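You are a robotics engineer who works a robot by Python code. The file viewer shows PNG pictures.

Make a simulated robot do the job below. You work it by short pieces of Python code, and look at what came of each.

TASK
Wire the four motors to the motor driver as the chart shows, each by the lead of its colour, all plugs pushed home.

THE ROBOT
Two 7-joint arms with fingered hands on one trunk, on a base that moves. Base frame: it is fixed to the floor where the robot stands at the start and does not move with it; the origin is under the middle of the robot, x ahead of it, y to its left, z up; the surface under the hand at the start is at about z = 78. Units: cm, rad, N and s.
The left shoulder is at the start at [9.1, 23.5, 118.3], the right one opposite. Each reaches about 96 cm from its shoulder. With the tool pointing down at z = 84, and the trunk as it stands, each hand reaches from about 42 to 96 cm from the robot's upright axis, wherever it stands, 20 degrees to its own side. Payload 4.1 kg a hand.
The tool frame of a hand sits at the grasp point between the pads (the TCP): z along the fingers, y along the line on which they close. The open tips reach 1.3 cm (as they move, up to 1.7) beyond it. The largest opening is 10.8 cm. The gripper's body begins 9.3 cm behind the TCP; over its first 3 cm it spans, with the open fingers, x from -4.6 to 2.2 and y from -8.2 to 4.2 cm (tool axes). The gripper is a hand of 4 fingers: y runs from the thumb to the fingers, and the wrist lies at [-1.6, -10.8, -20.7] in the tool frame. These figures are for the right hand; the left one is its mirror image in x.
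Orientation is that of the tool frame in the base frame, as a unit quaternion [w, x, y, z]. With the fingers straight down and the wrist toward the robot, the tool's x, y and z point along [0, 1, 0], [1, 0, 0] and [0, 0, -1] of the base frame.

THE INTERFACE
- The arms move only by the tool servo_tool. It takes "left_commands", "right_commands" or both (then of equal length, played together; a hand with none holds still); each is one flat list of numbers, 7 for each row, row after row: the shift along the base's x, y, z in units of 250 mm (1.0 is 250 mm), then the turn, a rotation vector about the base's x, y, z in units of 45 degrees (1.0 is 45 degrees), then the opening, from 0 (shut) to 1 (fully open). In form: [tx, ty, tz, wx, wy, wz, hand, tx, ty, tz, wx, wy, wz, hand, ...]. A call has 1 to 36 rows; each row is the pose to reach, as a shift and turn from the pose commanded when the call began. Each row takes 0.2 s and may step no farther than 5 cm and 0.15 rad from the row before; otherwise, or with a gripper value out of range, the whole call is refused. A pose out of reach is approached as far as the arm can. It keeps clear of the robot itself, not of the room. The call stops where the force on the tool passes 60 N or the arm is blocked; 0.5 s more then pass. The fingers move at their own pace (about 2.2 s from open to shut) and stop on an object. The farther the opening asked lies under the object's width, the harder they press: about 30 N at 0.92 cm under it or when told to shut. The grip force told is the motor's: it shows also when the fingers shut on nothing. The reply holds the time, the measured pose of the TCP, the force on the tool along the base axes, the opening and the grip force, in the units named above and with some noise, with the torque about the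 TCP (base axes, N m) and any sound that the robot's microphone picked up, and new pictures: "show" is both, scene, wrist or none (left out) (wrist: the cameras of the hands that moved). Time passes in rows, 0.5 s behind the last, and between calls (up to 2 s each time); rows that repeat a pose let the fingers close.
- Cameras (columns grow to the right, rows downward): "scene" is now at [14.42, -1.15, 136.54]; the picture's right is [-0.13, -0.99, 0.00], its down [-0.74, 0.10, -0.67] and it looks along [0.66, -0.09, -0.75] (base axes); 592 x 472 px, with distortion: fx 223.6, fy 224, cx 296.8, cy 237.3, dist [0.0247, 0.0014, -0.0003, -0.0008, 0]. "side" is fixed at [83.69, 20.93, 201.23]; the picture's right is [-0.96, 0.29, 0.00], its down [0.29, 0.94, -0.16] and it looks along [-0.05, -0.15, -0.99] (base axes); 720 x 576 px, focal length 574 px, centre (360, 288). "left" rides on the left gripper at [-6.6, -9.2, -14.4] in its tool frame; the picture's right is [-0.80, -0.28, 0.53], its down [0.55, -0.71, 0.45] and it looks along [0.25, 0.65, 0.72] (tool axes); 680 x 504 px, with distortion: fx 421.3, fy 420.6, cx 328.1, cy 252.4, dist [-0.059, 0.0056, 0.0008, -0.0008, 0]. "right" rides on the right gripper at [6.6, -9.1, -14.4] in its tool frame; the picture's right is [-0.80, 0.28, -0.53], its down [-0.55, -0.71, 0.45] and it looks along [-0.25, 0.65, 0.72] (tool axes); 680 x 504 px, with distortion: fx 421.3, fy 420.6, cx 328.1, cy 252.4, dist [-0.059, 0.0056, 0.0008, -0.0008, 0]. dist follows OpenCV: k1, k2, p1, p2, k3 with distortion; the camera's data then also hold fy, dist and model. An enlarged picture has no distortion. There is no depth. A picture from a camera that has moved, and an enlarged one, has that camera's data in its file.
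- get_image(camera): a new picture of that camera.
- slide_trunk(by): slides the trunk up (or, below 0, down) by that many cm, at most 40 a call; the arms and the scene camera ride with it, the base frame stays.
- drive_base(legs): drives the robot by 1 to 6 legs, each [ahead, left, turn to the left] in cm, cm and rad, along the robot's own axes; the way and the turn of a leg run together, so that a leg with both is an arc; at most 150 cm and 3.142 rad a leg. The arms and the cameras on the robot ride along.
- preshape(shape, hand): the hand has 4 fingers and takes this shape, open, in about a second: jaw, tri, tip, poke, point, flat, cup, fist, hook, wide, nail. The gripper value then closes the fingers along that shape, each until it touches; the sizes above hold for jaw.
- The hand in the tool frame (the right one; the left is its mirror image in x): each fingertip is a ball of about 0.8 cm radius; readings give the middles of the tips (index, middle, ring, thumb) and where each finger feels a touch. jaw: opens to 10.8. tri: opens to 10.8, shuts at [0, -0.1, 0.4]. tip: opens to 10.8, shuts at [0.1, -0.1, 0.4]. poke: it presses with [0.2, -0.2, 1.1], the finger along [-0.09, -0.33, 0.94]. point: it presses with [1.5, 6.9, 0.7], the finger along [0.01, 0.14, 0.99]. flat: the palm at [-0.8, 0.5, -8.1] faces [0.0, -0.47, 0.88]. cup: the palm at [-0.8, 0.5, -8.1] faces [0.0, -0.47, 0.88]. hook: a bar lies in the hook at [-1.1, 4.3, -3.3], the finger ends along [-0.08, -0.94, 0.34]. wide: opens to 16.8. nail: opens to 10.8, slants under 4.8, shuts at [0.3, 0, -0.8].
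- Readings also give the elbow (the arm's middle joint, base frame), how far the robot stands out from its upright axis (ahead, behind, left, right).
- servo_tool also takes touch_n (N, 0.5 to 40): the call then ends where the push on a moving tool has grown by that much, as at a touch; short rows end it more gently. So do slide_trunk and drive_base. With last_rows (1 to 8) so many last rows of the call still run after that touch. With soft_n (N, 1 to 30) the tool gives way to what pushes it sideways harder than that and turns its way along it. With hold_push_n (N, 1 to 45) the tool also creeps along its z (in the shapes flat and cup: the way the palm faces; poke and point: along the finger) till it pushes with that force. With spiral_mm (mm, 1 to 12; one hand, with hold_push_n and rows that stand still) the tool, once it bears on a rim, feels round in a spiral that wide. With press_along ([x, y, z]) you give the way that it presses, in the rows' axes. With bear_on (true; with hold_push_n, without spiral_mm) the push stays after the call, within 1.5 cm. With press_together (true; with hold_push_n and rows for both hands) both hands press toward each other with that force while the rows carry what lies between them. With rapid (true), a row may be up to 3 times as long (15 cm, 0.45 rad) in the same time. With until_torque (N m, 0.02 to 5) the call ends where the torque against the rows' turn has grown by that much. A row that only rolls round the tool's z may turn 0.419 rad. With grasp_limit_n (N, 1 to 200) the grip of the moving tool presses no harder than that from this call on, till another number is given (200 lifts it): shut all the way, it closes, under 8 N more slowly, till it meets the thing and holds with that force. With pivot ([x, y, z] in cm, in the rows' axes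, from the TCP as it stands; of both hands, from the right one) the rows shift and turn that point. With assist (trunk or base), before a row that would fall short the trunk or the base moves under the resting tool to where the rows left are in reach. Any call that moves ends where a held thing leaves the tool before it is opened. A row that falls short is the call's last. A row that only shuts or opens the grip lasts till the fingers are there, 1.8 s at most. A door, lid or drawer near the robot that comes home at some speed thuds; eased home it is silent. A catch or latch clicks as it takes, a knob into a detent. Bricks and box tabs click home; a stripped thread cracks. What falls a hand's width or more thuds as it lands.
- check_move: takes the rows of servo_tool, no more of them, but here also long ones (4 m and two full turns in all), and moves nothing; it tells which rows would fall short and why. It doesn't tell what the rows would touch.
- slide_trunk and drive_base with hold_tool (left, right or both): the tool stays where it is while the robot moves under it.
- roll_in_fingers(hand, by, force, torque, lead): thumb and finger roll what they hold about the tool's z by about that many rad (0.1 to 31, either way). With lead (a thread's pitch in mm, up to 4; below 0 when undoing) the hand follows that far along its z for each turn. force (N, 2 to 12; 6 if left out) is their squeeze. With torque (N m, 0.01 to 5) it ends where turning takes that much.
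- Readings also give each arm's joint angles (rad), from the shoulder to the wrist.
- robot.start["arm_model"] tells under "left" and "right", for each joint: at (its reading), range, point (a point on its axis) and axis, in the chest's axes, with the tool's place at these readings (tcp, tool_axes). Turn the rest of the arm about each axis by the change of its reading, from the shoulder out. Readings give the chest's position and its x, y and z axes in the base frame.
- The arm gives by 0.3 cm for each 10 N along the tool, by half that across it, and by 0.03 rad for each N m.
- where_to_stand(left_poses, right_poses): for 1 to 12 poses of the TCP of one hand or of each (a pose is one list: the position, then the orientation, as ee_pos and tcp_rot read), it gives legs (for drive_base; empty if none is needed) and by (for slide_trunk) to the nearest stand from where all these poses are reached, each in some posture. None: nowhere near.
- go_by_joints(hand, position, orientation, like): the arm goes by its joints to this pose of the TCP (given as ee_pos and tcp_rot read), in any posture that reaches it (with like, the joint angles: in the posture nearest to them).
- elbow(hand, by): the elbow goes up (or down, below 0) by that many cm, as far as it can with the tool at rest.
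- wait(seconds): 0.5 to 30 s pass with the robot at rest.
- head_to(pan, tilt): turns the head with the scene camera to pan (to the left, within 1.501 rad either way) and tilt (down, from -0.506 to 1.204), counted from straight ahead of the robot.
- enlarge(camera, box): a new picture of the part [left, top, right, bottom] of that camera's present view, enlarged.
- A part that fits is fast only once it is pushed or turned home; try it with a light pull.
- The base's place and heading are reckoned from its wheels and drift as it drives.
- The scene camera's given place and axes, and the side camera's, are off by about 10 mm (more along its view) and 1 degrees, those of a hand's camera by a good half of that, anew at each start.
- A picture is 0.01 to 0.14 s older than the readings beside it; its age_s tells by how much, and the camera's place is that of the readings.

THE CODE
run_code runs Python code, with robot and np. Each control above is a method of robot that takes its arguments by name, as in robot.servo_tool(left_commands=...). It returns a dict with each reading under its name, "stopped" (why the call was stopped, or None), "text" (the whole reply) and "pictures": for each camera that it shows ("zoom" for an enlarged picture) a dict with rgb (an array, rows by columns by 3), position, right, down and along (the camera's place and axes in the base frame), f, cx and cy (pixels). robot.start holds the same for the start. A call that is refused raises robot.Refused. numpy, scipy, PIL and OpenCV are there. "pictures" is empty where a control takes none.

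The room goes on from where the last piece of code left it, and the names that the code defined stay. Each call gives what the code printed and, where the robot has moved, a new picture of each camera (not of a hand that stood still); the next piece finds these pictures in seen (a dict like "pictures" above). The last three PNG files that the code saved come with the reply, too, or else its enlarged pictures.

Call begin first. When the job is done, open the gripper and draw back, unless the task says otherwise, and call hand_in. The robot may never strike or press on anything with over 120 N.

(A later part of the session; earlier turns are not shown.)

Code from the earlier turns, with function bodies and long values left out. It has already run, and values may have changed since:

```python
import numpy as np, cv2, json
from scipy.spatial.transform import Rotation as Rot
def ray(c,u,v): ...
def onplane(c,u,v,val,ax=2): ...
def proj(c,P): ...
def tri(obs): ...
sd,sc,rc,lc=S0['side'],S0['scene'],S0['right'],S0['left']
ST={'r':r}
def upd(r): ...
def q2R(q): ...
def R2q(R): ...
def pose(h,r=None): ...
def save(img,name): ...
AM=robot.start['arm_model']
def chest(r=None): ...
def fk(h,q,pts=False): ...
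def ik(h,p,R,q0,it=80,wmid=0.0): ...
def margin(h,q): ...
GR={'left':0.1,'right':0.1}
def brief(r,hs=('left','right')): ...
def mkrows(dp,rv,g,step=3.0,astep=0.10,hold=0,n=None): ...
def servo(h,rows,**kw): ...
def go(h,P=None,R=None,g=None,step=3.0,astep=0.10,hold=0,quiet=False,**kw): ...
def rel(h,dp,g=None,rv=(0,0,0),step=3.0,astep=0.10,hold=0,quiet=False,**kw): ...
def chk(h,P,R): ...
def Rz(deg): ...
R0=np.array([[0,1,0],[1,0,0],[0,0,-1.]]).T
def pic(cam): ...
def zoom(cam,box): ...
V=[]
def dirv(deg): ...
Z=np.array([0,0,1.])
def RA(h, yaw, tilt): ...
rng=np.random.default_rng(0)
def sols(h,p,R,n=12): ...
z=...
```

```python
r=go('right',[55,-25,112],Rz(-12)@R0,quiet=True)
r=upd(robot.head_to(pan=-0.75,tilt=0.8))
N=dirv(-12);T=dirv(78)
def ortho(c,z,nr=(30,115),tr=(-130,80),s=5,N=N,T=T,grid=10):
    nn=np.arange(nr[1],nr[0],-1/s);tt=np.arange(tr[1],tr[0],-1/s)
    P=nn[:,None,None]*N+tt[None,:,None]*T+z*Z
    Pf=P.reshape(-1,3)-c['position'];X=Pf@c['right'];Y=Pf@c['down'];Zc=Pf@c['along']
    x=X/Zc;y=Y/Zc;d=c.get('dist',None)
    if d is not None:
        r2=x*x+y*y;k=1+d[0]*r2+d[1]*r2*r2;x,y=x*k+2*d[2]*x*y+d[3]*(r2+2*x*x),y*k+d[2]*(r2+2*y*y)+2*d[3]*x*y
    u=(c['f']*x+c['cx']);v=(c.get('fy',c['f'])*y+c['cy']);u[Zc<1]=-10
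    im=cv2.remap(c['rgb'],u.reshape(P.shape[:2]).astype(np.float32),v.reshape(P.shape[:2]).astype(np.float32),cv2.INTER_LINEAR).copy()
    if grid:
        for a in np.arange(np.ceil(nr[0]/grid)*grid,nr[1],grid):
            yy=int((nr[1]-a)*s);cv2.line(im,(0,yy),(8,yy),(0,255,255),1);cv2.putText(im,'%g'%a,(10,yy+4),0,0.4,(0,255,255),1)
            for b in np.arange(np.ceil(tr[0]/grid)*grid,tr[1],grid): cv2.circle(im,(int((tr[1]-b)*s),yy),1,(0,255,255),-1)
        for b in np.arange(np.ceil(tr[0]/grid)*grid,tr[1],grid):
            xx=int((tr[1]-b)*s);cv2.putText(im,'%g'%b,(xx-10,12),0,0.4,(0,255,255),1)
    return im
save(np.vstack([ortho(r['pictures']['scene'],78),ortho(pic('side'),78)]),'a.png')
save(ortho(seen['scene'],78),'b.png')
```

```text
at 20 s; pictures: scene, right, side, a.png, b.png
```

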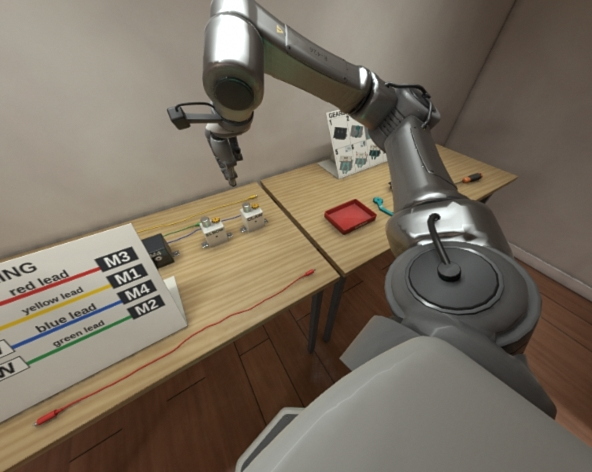

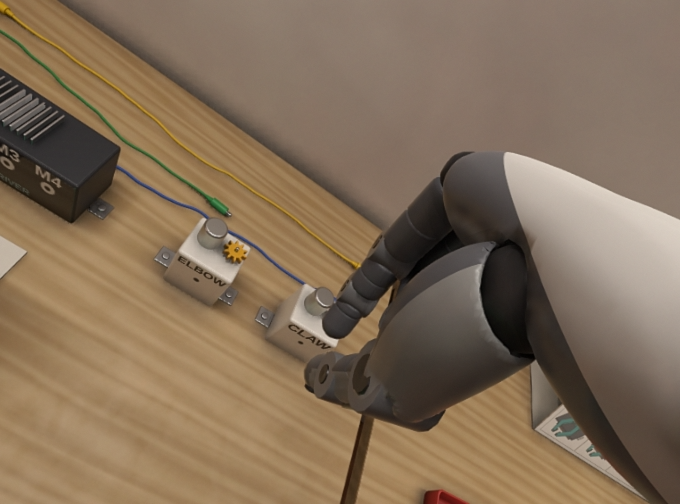

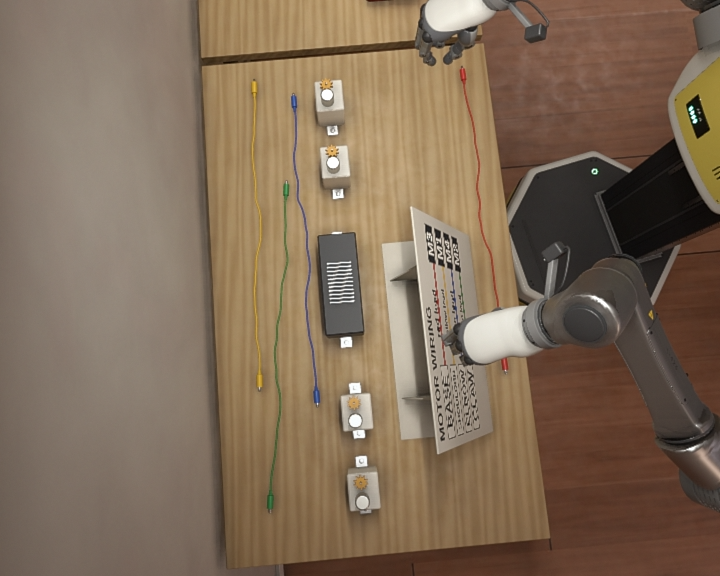

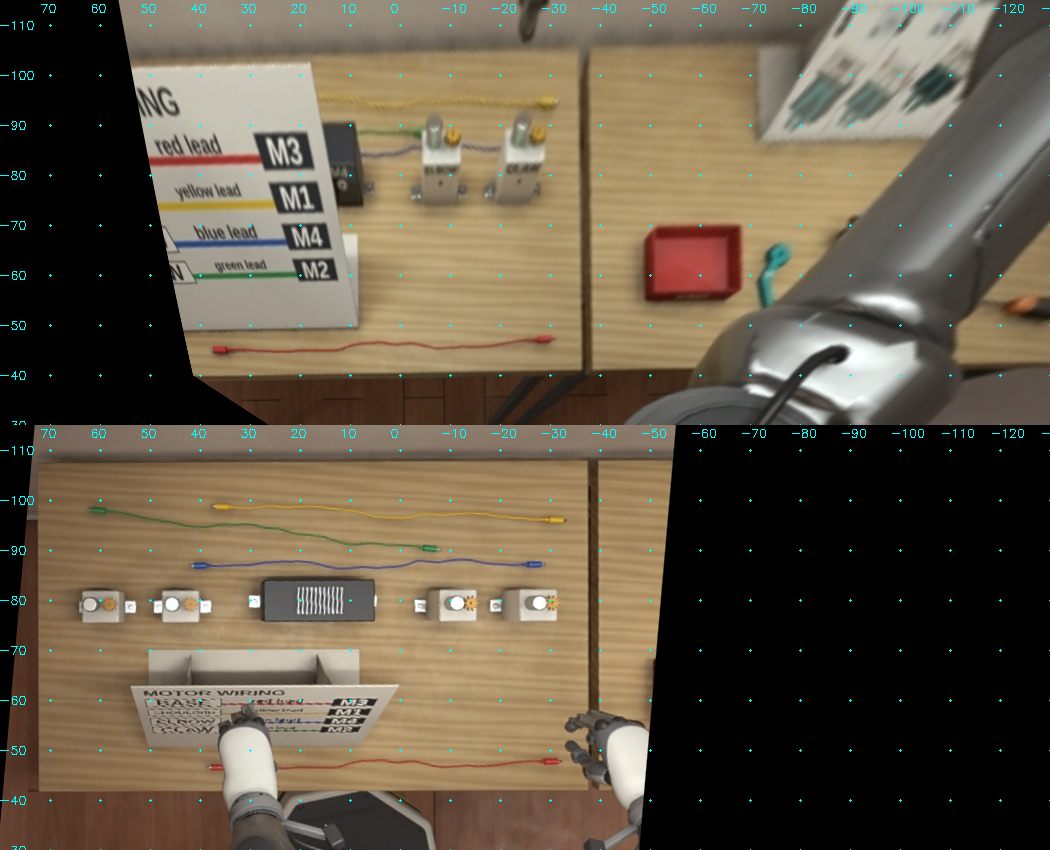

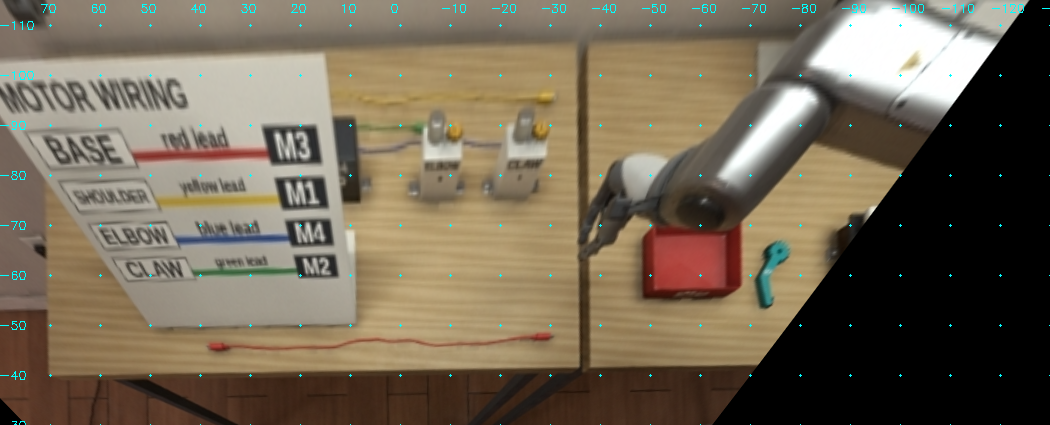

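```python
def W(n,t,z): return n*N+t*T+z*Z
def NT(p): return np.array([p@N,p@T,p[2]])
r=upd(robot.head_to(pan=-0.35,tilt=0.84))
print(chk('right',W(64,-24,100),RA('right',-12,30)))
r=go('right',W(62,-24,100),RA('right',-12,30))
if not r['stopped']:
    r=go('right',W(66,-24,86),RA('right',-12,30),hold=2)
print(NT(np.array(r['right_elbow'])))
```

```text
every row is in reach
right fingertips at the last pose, as now bent (base frame): [[57.5, -38.1, 99.7], [54.3, -35.7, 104.0], [52.4, -35.0, 103.9], [57.9, -35.5, 99.7]]
t 25.1 stopped=None
 right pos [ 55.39 -36.4   99.98] F [ 0.  -0.6 -0.3] w 1.12 gf 0.2 q [ 1.61  1.28 -1.58  2.08 -2.01  1.85 -0.11]
  err 0.27 cm 0.003 rad
t 26.8 stopped=None
 right pos [ 59.62 -37.26  86.03] F [0.1 0.2 0.7] mean [ 0.33 -0.32 -0.29] w 1.12 gf 0.0 q [ 1.37  1.1  -1.66  1.85 -2.23  1.67 -0.04]
  err 0.09 cm 0.006 rad
[ 47.08 -40.44 121.32]
at 27 s; pictures: scene, right, side
```

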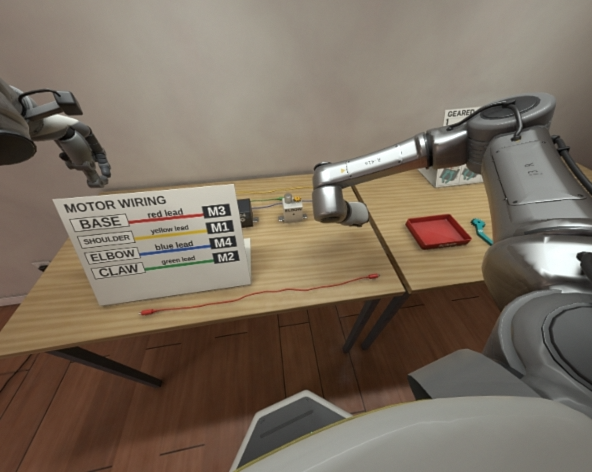

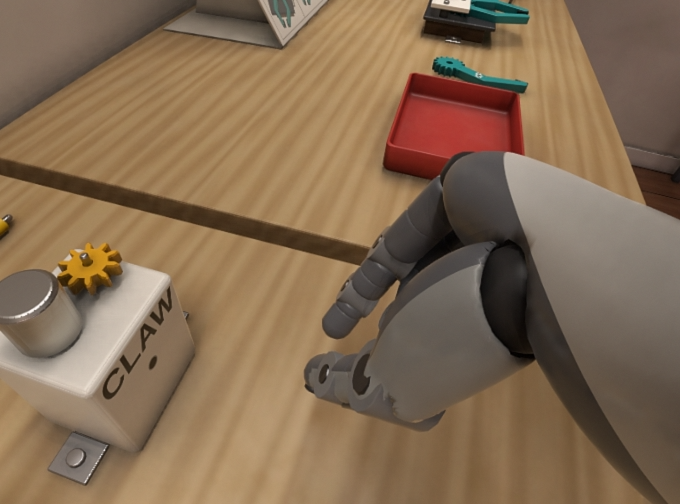

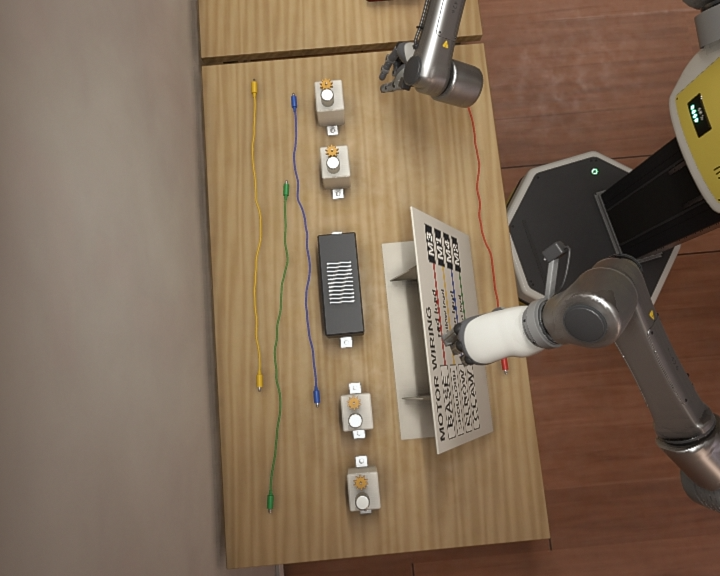

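```python
V.append(('right',pic('right'),pose('right')))
for (n,t,z,yaw,tilt) in [(70,-24,84,-12,30),(62,-26,84,-12,30),(62,-20,86,10,35),(66,-18,90,30,20),(64,-22,88,55,10),(68,-20,92,78,0),(62,-14,90,78,20),(66,-26,94,100,0),(60,-24,98,78,-15)]:
    r=go('right',W(n,t,z),RA('right',yaw,tilt),hold=3,quiet=True)
    if r['stopped']: break
    V.append(('right',pic('right'),pose('right')))
def montage(ims,cols=3,scale=1.0):
    ims=[cv2.resize(i,None,fx=scale,fy=scale,interpolation=cv2.INTER_AREA if scale<1 else cv2.INTER_CUBIC) if scale!=1 else i for i in ims]
    H=max(i.shape[0] for i in ims);Wd=max(i.shape[1] for i in ims)
    rows=int(np.ceil(len(ims)/cols));M=np.zeros((rows*H,cols*Wd,3),np.uint8)
    for k,i in enumerate(ims): M[k//cols*H:k//cols*H+i.shape[0],k%cols*Wd:k%cols*Wd+i.shape[1]]=i
    return M
claw,e=tri([(V[0][1],279,355),(V[1][1],268,117),(V[2][1],152,362)]);print(NT(claw),e)
elb,e=tri([(V[0][1],66,229),(rc,252,350)]);print(NT(elb),e)
ims=[]
for h,c,_ in V:
    im=c['rgb'].copy()
    for p in(claw,elb):
        u=proj(c,p);cv2.circle(im,(int(u[0]),int(u[1])),16,(255,0,0),2)
    ims.append(im)
save(montage(ims,4,0.5),'a.png')
```

```text
[ 75.5  -22.92  81.1 ] [0.27 0.25 0.52]
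[75.   -8.1  82.28] [0.01 0.01]
at 41 s; pictures: scene, right, side, a.png
```

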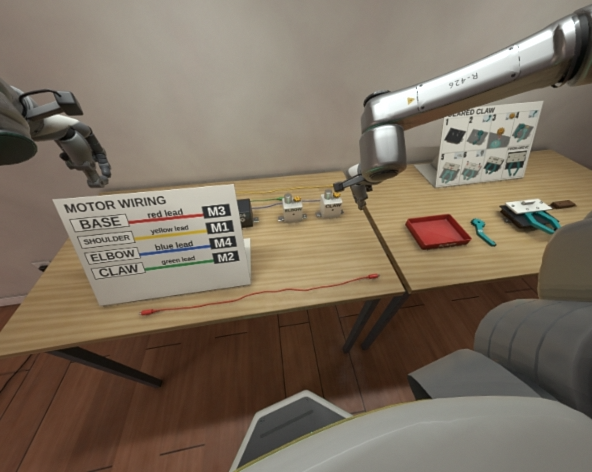

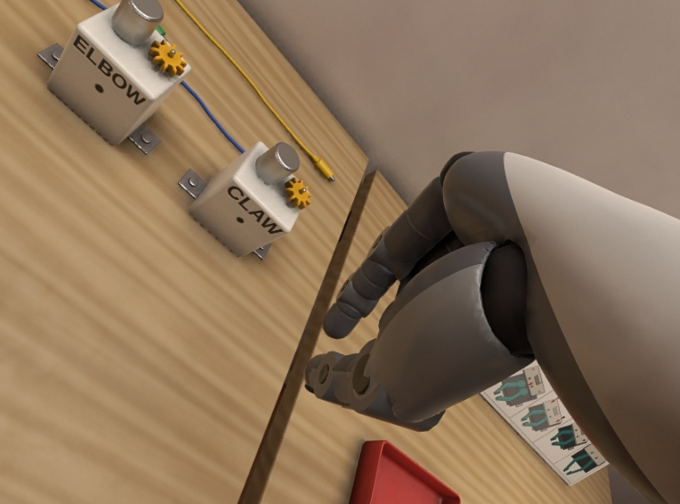

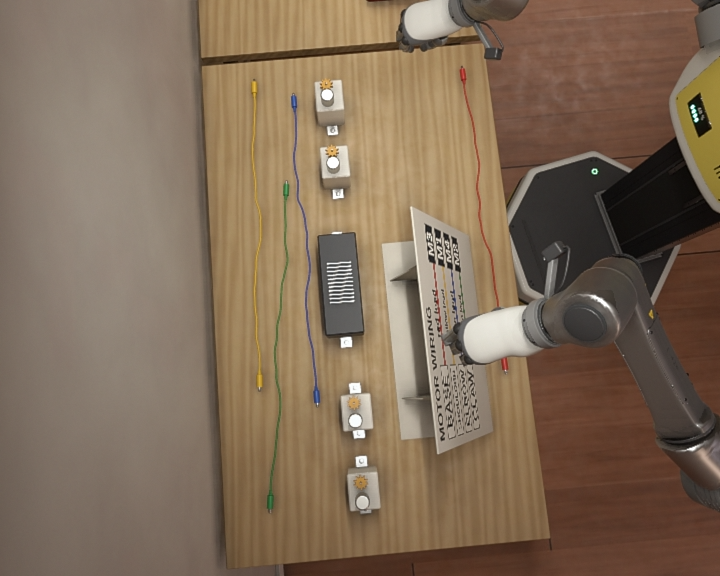

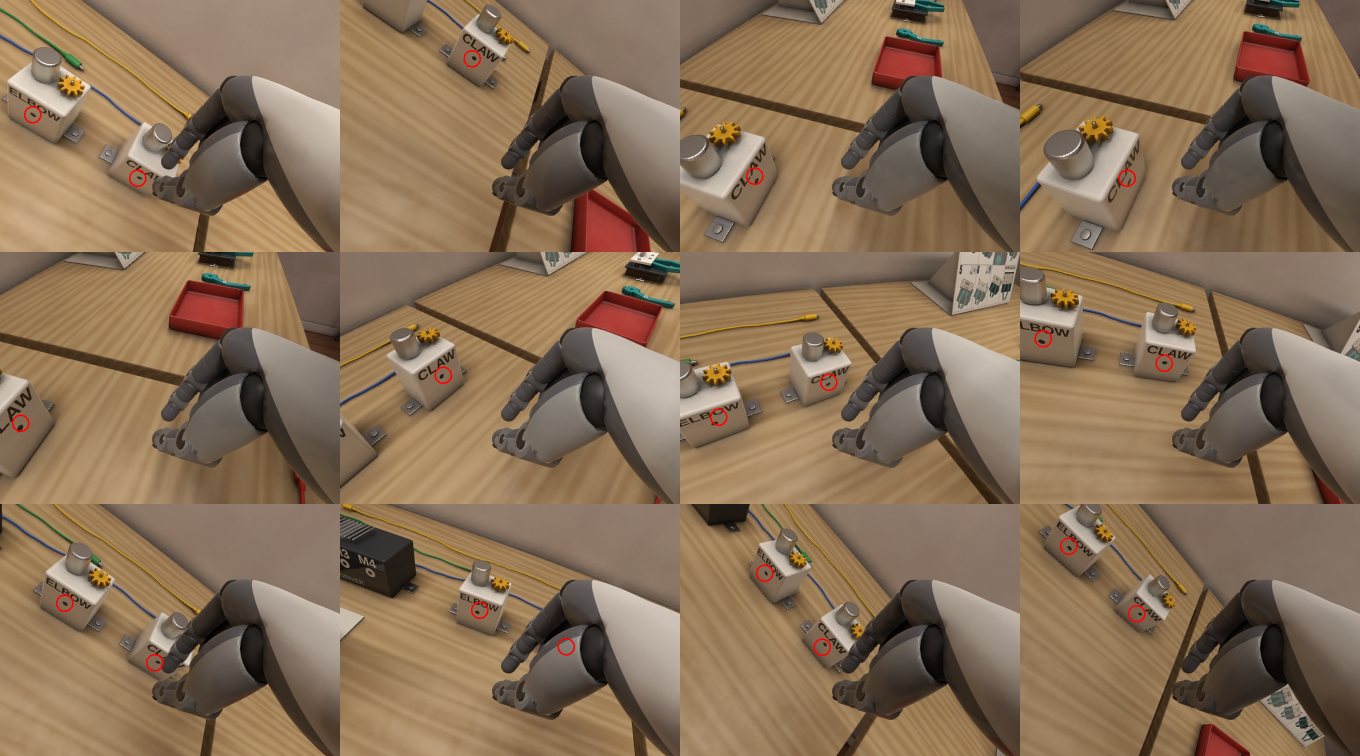

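```python
from scipy.optimize import least_squares
from scipy import ndimage as ndi
def blob(rgb,u,v,rad=18,amin=8,amax=400,frac=0.62):
    H,Wd=rgb.shape[:2]
    x0,y0=int(max(0,u-rad-12)),int(max(0,v-rad-12));x1,y1=int(min(Wd,u+rad+12)),int(min(H,v+rad+12))
    if x1-x0<10 or y1-y0<10: return None
    g=rgb[y0:y1,x0:x1].astype(float).mean(2);g=cv2.resize(g,None,fx=4,fy=4,interpolation=cv2.INTER_CUBIC)
    bg=ndi.grey_closing(g,size=(int(8*np.sqrt(amax)/2.5),)*2)
    lab,n=ndi.label(g<frac*bg);best=None
    for i in range(1,n+1):
        ys,xs=np.nonzero(lab==i);a=len(xs)/16
        if a<amin or a>amax: continue
        C=np.cov(xs,ys);ea=4*np.pi*np.sqrt(max(np.linalg.det(C),1e-9));fill=len(xs)/ea
        ev=np.linalg.eigvalsh(C)
        cu,cv=x0+(xs.mean()+.5)/4-.5,y0+(ys.mean()+.5)/4-.5
        d=np.hypot(cu-u,cv-v)
        if fill>0.95 and d<rad and ev[1]/ev[0]<25 and(best is None or d<best[0]): best=(d,cu,cv,a)
    return None if best is None else np.array(best[1:3])
OB=[];ims=[]
for i,(h,c,_) in enumerate(V):
    for j,p in enumerate((claw,elb)):
        u=proj(c,p)
        if not(0<u[0]<680 and 0<u[1]<504): continue
        b=blob(c['rgb'],*u)
        if b is None: print('none',i,j);continue
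        OB.append((i,j,b));im=cv2.resize(cv2.getRectSubPix(c['rgb'],(50,50),tuple(map(float,b))),None,fx=3,fy=3);cv2.circle(im,(75,75),2,(255,0,0),-1);cv2.putText(im,'%d %d'%(i,j),(3,14),0,.5,(255,255,0));ims.append(im)
save(montage(ims,7),'a.png')
def corr(c,x):
    # x: shift (camera axes) and turn (camera axes)
    M=np.stack([c['right'],c['down'],c['along']],1);M2=M@Rot.from_rotvec(x[3:6]).as_matrix()
    d=dict(c);d['position']=c['position']+M@x[:3];d['right'],d['down'],d['along']=M2.T;return d
def res(x):
    r=[proj(corr(V[i][1],x),x[6+3*j:9+3*j])-b for i,j,b in OB]
    return np.r_[np.concatenate(r),x[:3]/0.6*0.7,x[3:6]/0.012*0.7]
s=least_squares(res,np.r_[np.zeros(6),claw,elb],loss='soft_l1')
print(s.x[:3],np.degrees(s.x[3:6]),NT(s.x[6:9]),NT(s.x[9:12]));print(res(s.x)[:-6].reshape(-1,2).T)
cov=np.linalg.inv(s.jac.T@s.jac);print(np.sqrt(np.diag(cov))*0.7)
```

```text
none 9 0
[-0.39 -0.29 -0.93] [0.73 0.25 0.35] [ 75.31 -22.17  82.46] [75.1  -7.15 82.63]
[[ 1.36  0.35 -0.33 -1.01  0.42 -0.2  -0.24  1.29  2.44  0.02 -0.32 -1.23 -1.44 -0.29  0.07 -0.51  0.38  0.37]
 [-0.54 -0.8  -1.81 -0.75  1.8  -0.69  2.6  -0.14 -0.48  1.19  0.72 -0.06  0.16 -1.03  1.76  1.2   0.33 -0.84]]
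[0.15 0.16 0.11 0.   0.01 0.   0.07 0.06 0.13 0.12 0.05 0.19]
at 41 s; pictures: a.png
```

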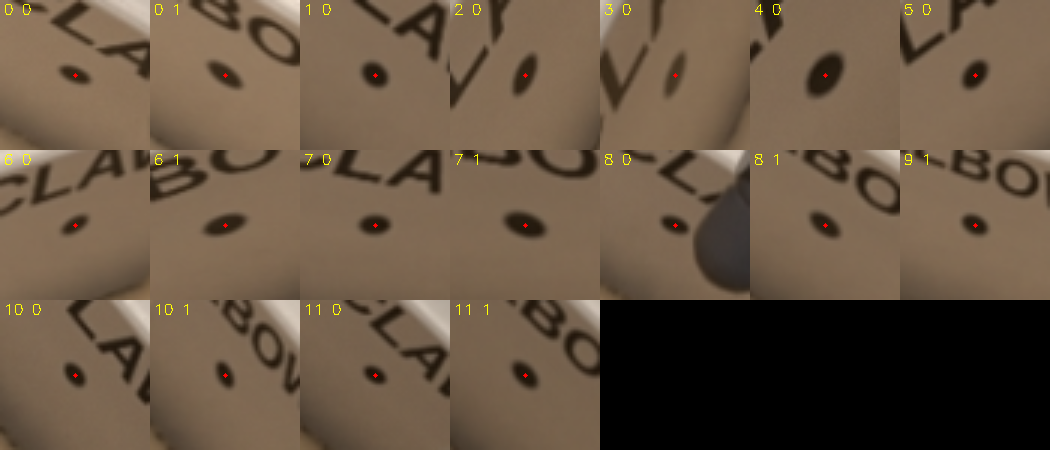

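```python
XC={'right':s.x[:6].copy(),'left':np.zeros(6)}
cs=[pic('right') for i in range(6)]
for c in cs:
    print(np.round(c['position'],3).tolist(),np.round(c['along'],4).tolist(),blob(c['rgb'],240,220),proj(corr(c,XC['right']),s.x[6:9]))
for i in range(4):
    r=upd(robot.wait(seconds=0.5));print(r['right_ee_pos'],r['right_tcp_rot'],r['right_fingertips'][0],r['right_fingertips'][3],r['chest position'],r['robot x, y, heading'])
z=zoom('right',[270,280,430,420]);p,R=pose('right');im=z['rgb'].copy()
for x,col in((np.zeros(6),(255,0,0)),(XC['right'],(0,255,0))):
    zc=corr(z,x)
    for k in(0,3):
        q=p+R@np.array(r['right_fingertips'][k]);u=proj(zc,q);rad=z['f']*0.8/np.linalg.norm(q-zc['position'])
        cv2.circle(im,(int(u[0]),int(u[1])),int(rad),col,1)
save(im,'a.png')
```

```text
[46.94, -24.51, 110.25] [0.5512, -0.549, -0.6283] [239.69 219.65] [240.06 220.  ]
[46.94, -24.51, 110.25] [0.5512, -0.549, -0.6283] [239.71 219.67] [240.06 220.  ]
[46.94, -24.51, 110.25] [0.5512, -0.549, -0.6283] [239.72 219.67] [240.06 220.  ]
[46.94, -24.51, 110.25] [0.5512, -0.549, -0.6283] [239.69 219.66] [240.06 220.  ]
[46.94, -24.51, 110.25] [0.5512, -0.549, -0.6283] [239.71 219.67] [240.06 220.  ]
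[46.94, -24.51, 110.25] [0.5512, -0.549, -0.6283] [239.69 219.65] [240.06 220.  ]
[53.77, -36.05, 98.03] [0.083, 0.769, 0.625, -0.101] [0.12, 1.27, 0.46] [0.05, -1.39, 0.3] [0.49, 0.02, 117.74] [-0.29, 0.4, 0.0]
[53.77, -36.04, 98.03] [0.084, 0.769, 0.625, -0.1] [0.12, 1.27, 0.46] [0.05, -1.39, 0.3] [0.49, 0.03, 117.74] [-0.29, 0.4, 0.0]
[53.77, -36.04, 98.03] [0.084, 0.769, 0.625, -0.1] [0.12, 1.27, 0.46] [0.05, -1.39, 0.3] [0.49, 0.03, 117.74] [-0.29, 0.4, 0.0]
[53.77, -36.04, 98.03] [0.084, 0.769, 0.625, -0.1] [0.12, 1.27, 0.46] [0.05, -1.39, 0.3] [0.49, 0.03, 117.74] [-0.29, 0.4, 0.0]
at 43 s; pictures: scene, side, a.png
```

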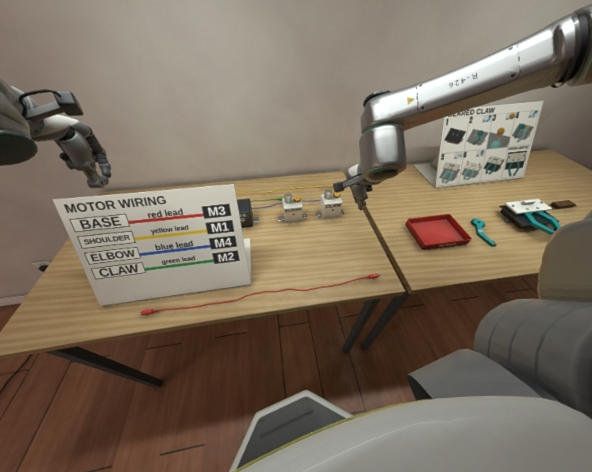

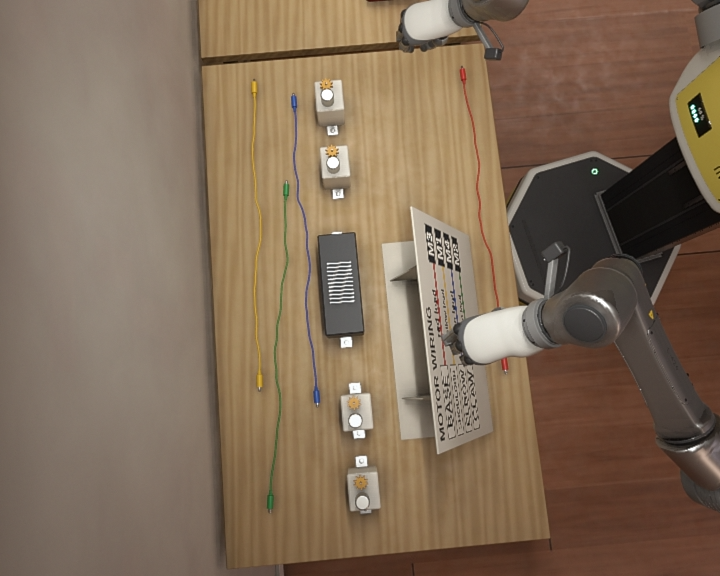

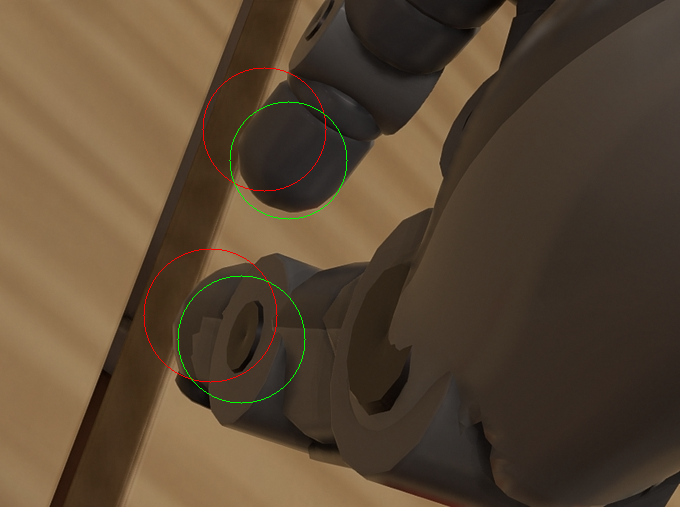

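```python
print(chk('right',[70,-22,122],RA('right',-20,90)))
r=go('right',[60,-32,120],RA('right',40,30),quiet=True)
r=go('right',[72,-22,122],RA('right',-20,85),g=0.22,hold=3)
def toolview(c,h,ax=(1,2),rngs=((-22,12),(-36,4)),s=18):
    p,R=pose(h);a=np.arange(rngs[0][0],rngs[0][1],1/s);b=np.arange(rngs[1][0],rngs[1][1],1/s)
    P=p+a[None,:,None]*R[:,ax[0]]+b[:,None,None]*R[:,ax[1]]
    uv=proj(c,P.reshape(-1,3)).reshape(len(b),len(a),2).astype(np.float32)
    im=cv2.remap(c['rgb'],uv[...,0],uv[...,1],cv2.INTER_CUBIC).copy()
    for x in range(rngs[0][0],rngs[0][1],2):
        cv2.putText(im,str(x),(int((x-rngs[0][0])*s)-8,12),0,.4,(255,255,0))
        for y in range(rngs[1][0],rngs[1][1],2): cv2.circle(im,(int((x-rngs[0][0])*s),int((y-rngs[1][0])*s)),1,(0,255,255),-1)
    for y in range(rngs[1][0],rngs[1][1],2): cv2.putText(im,str(y),(2,int((y-rngs[1][0])*s)+4),0,.4,(255,255,0))
    for f in ST['r'][h+'_fingertips']: cv2.circle(im,(int((f[ax[0]]-rngs[0][0])*s),int((f[ax[1]]-rngs[1][0])*s)),int(.8*s),(255,0,0),1)
    return im
p,R=pose('right');u=proj(pic('side'),p-14*R[:,2]-5*R[:,1]);print(u)
z=zoom('side',[max(0,u[0]-200),max(0,u[1]-160),min(720,u[0]+200),u[1]+160])
save(toolview(z,'right'),'a.png')
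```

```text
every row is in reach
right fingertips at the last pose, as now bent (base frame): [[69.9, -23.3, 122.0], [65.3, -19.9, 121.0], [64.5, -19.3, 119.2], [70.7, -20.7, 121.9]]
t 49.9 stopped=None
 right pos [ 72.08 -22.08 121.93] F [-0.5 -0.2 -0.6] mean [ 0.04  0.18 -0.25] w 2.33 gf 0.0 q [ 2.16  0.63 -2.08  1.61 -2.13  1.89  0.53]
  err 0.13 cm 0.003 rad
[444.18 111.15]
at 50 s; pictures: scene, right, side, a.png
```

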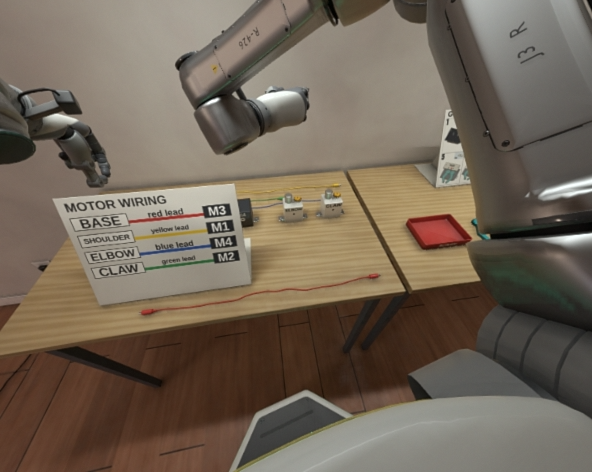

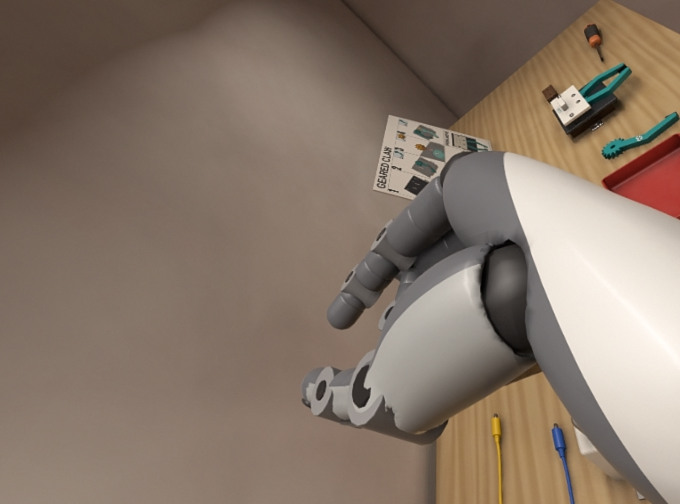

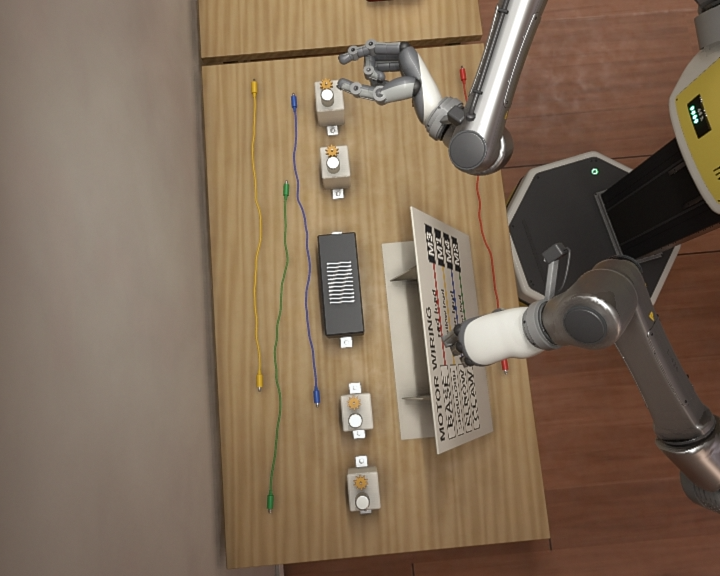

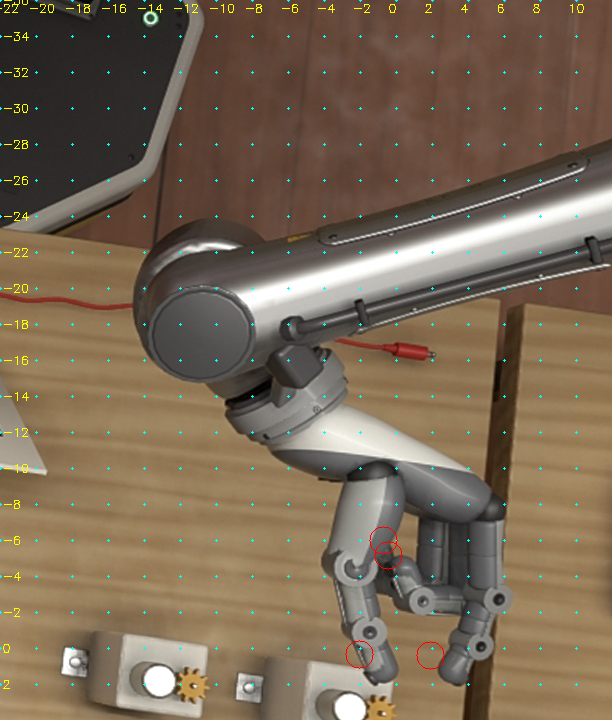

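```python
r=go('right',W(60,-22,112),RA('right',60,20),quiet=True)
def hpic(h):
    return corr(pic(h),XC[h])
def hzoom(h,box):
    return corr(zoom(h,box),XC[h])
CV=[]
r=go('right',W(58,-14,104),RA('right',140,20),hold=3);CV.append(hpic('right'))
r=go('right',W(70,-8,108),RA('right',165,20),hold=3);CV.append(hpic('right'))
REF={'side':pic('side'),'a':zoom('side',[360,190,500,302]),'b':zoom('side',[380,360,520,472])}
save(montage([c['rgb'] for c in CV],2),'a.png')
save(montage([REF['a']['rgb'],REF['b']['rgb']],2),'b.png')
```

```text
t 58.4 stopped=None
 right pos [ 53.98 -27.64 105.6 ] F [0.1 0.7 0.3] w 2.33 gf 0.1 q [ 0.59  1.13 -0.11  1.8  -1.51  1.43 -3.01]
  > right hand out of reach, approached as far as the arm can: row 11 (row 11: joint 7 at its end (1 is at the shoulder); short by 0.3 cm and 0.035 rad)
  err 2.48 cm 0.339 rad
t 59.7 stopped=None
 right pos [ 53.88 -27.84 105.65] F [-0.5  0.4 -0.5] w 2.33 gf 0.0 q [ 0.58  1.1  -0.08  1.79 -1.53  1.47 -3.01]
  > right hand out of reach, approached as far as the arm can: row 1 (row 1: joint 7 at its end (1 is at the shoulder); short by 1.7 cm and 0.105 rad)
  err 14.23 cm 0.777 rad
at 60 s; pictures: scene, right, side, a.png, b.png
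```

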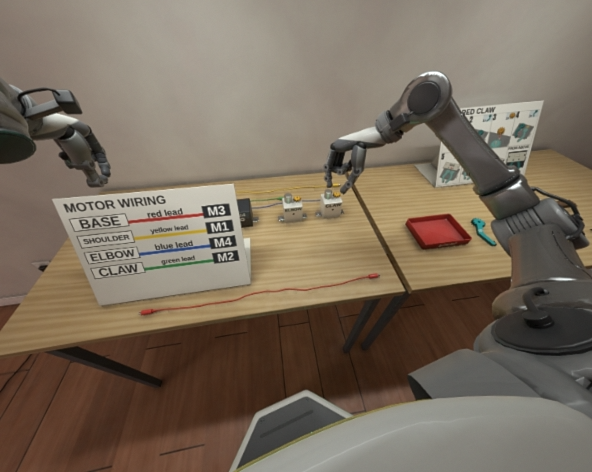

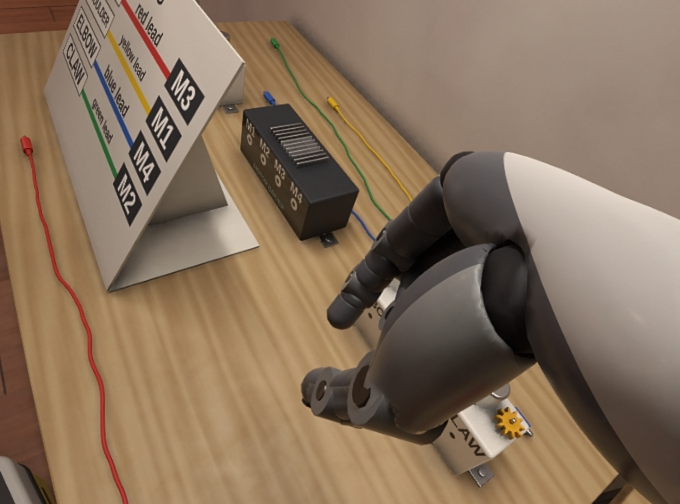

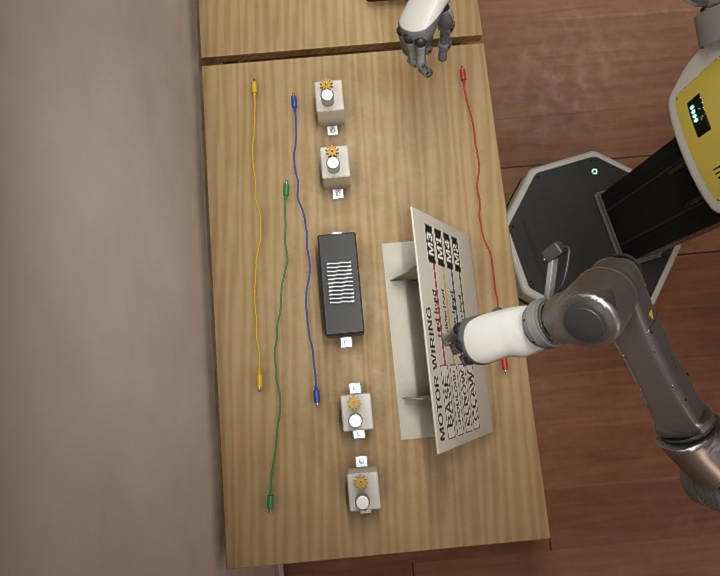

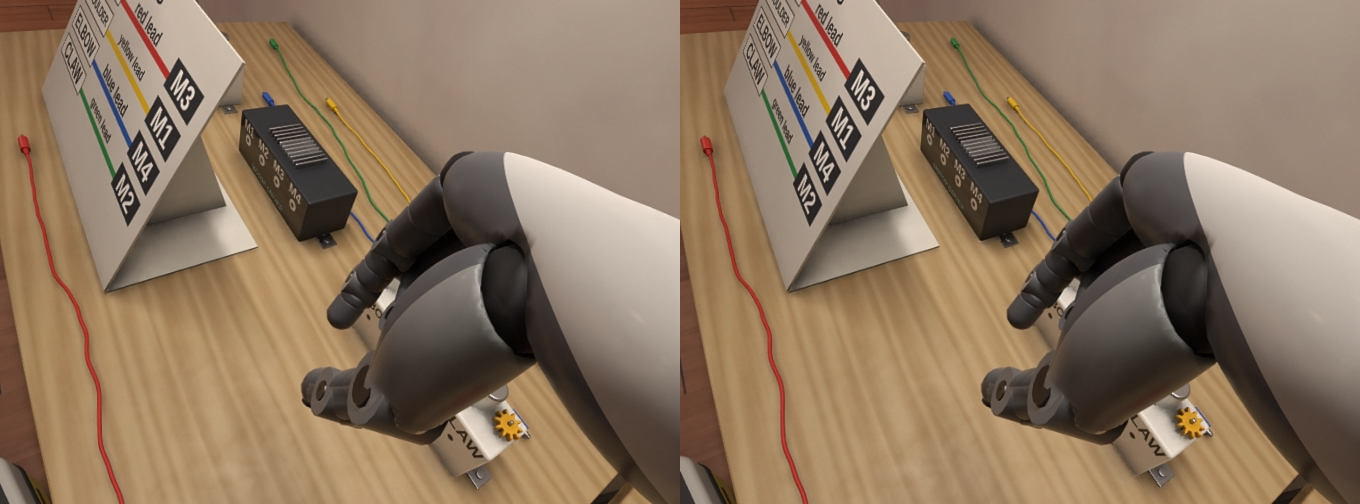

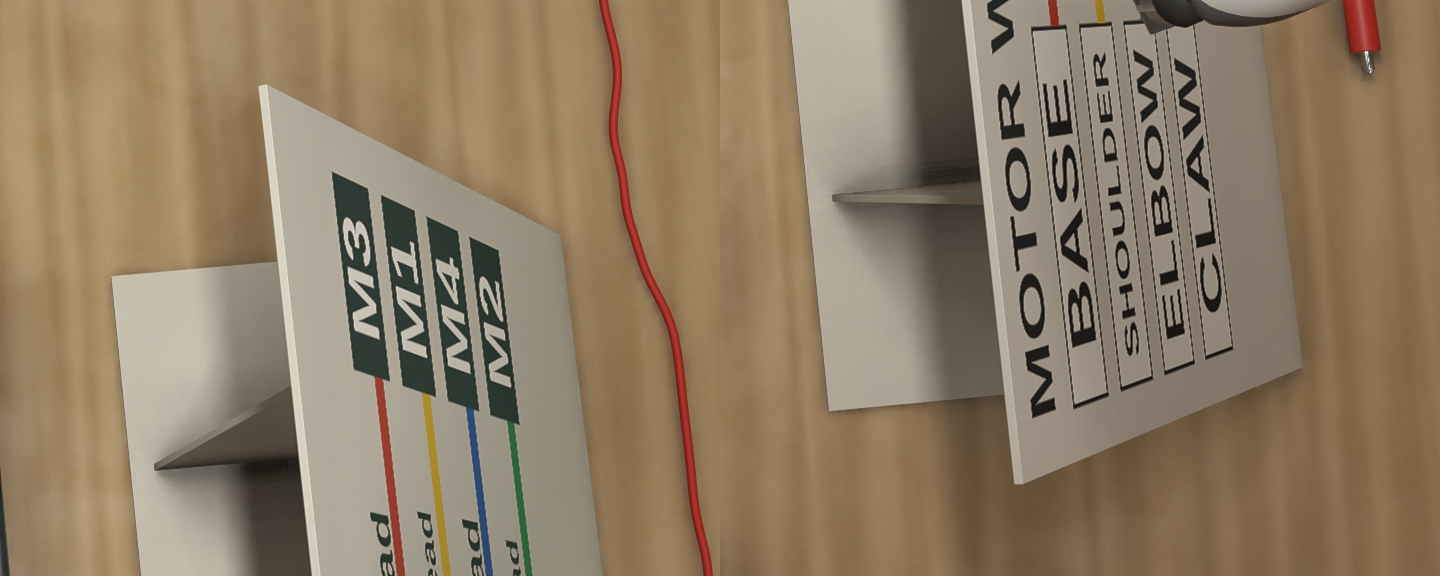

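```python
rcc=corr(rc,XC['right']);c1=CV[0];v9=corr(V[9][1],XC['right'])
p,e=tri([(rcc,99,178),(c1,244,62)]);print('top right',NT(p),e)
p,e=tri([(rcc,97.5,299),(c1,257.5,247)]);print('base back right',NT(p),e)
print('base front right',NT(onplane(c1,105,292,p[2])))
p,e=tri([(rcc,128.5,241),(c1,293,206)]);print('M4',NT(p),e)
p,e=tri([(rcc,97,212),(c1,277,181)]);print('M3',NT(p),e)
for uv in[(262,159),(248,140)]: print(NT(onplane(c1,*uv,p[2])))
print(NT(pose('left')[0]))
def RJ(yaw,lean):
    # jaw grasp on the chart: y toward the wall, z leans toward the robot by lean
    d=dirv(yaw);a=np.radians(lean);z=-np.cos(a)*Z-np.sin(a)*d;y=np.cos(a)*d-np.sin(a)*Z
    return np.stack([np.cross(y,z),y,z],1)
print(chk('left',W(63,29.5,99),RJ(-12,30)))
for t in(29.5,10,-10,-22):
    s_=sols('left',W(62,t,100)-chest()[0],RJ(-12,30),8)
    print(t,[ (np.round(q,1).tolist(),round(margin('left',q).min(),2),np.round(fk('left',q,True)[2][3]).tolist()) for q in s_[:2]])
    s_=sols('right',W(62,t,100)-chest()[0],RJ(-12,30),8)
    print('R',t,[ (np.round(q,1).tolist(),round(margin('right',q).min(),2),np.round(fk('right',q,True)[2][3]).tolist()) for q in s_[:2]])
```

```text
top right [ 65.35   9.5  104.58] [0.03 0.03]
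base back right [69.59  9.47 78.35] [0.06 0.06]
base front right [50.6   9.43 78.35]
M4 [75.33 11.53 82.34] [0.07 0.07]
M3 [75.07 16.07 82.94] [0.08 0.08]
[75.15 20.96 82.94]
[74.99 25.53 82.94]
[ 58.8   33.24 112.22]
every row is in reach
left fingertips at the last pose, as now bent (base frame): [[69.2, 15.3, 99.0], [70.1, 16.4, 103.6], [70.6, 18.1, 104.6], [67.1, 15.9, 100.4]]
29.5 [([1.6, 0.8, -1.5, 1.2, -1.4, 1.4, -2.7], np.float64(0.29), [43.0, 40.0, 8.0]), ([1.5, -0.4, 1.2, 1.2, -1.0, -1.9, -0.6], np.float64(0.01), [40.0, 3.0, -6.0])]
R 29.5 [([1.6, 0.1, -1.2, 1.0, 1.4, -1.6, 1.4], np.float64(0.4), [46.0, -13.0, 3.0])]
10 [([1.7, 0.5, -1.4, 1.6, 1.6, -1.4, 1.1], np.float64(0.59), [46.0, 28.0, 8.0]), ([1.7, 0.5, -1.5, 1.1, -1.4, 1.4, -2.4], np.float64(0.58), [46.0, 27.0, 9.0])]
R 10 [([1.7, 0.7, -1.6, 1.3, -1.4, 1.4, -2.0], np.float64(0.64), [45.0, -32.0, 10.0]), ([1.6, 0.7, -1.4, 1.7, 1.6, -1.5, 1.5], np.float64(0.55), [45.0, -34.0, 8.0])]
-10 [([1.7, 0.1, -1.3, 1.1, 1.6, -1.5, 1.2], np.float64(0.47), [44.0, 10.0, 6.0])]
R -10 [([1.4, 1.2, -1.3, 2.0, 1.6, -1.5, 1.3], np.float64(0.52), [36.0, -50.0, 7.0])]
-22 []
R -22 [([1.3, 1.4, -1.3, 1.6, -1.5, 1.4, -2.4], np.float64(0.58), [29.0, -55.0, 7.0]), ([1.1, 1.3, -0.9, 2.0, 1.5, -1.6, 1.1], np.float64(0.4), [29.0, -56.0, 2.0])]
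at 60 s; pictures: scene, side
```

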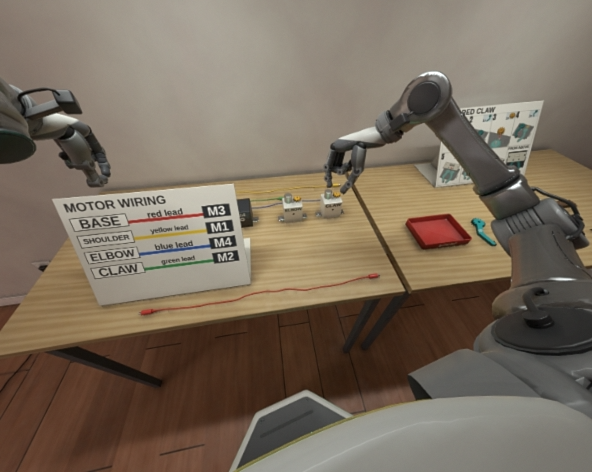

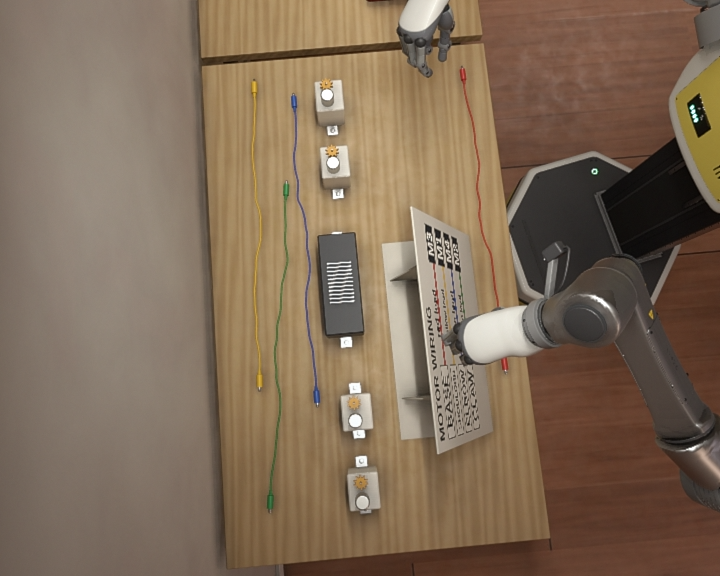

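```python
r=go('right',W(55,-35,112),RA('right',70,0),g=0.2,quiet=True)
r=upd(robot.head_to(pan=0.0,tilt=0.75))
r=rel('left',[0,0,3],quiet=True)
r=upd(robot.preshape(shape='jaw',hand='left'))
U=0.5*N+0.866*Z
CH0=W(62.85,30.3,100.3)
r=go('left',CH0+12*U,RJ(-12,30),g=0.5,hold=2)
r=go('left',CH0+7.5*U,RJ(-12,30),g=0.5,hold=2,step=1.5,touch_n=5)
print(r['left_fingertips'])
```

```text
t 67.8 stopped=None
 left pos [ 73.59  15.08 110.55] F [ 1.1  0.1 -0.2] mean [ 0.54  0.02 -0.29] w 5.35 gf 0.0 q [ 1.53  0.64 -0.94  1.17  1.42 -1.79  0.6 ]
  err 0.29 cm 0.005 rad
t 70.2 stopped=None
 left pos [ 71.32  15.95 106.91] F [ 0.6 -0.8  0.9] mean [-0.18 -0.08 -0.05] w 5.35 gf 0.1 q [ 1.43  0.7  -0.93  1.34  1.41 -1.77  0.68]
  err 0.23 cm 0.005 rad
[[-0.89, 3.44, 0.45], [0.97, 3.42, 0.43], [2.8, 3.43, -0.03], [0.31, -3.51, 0.31]]
at 70 s; pictures: scene, right, left, side
```

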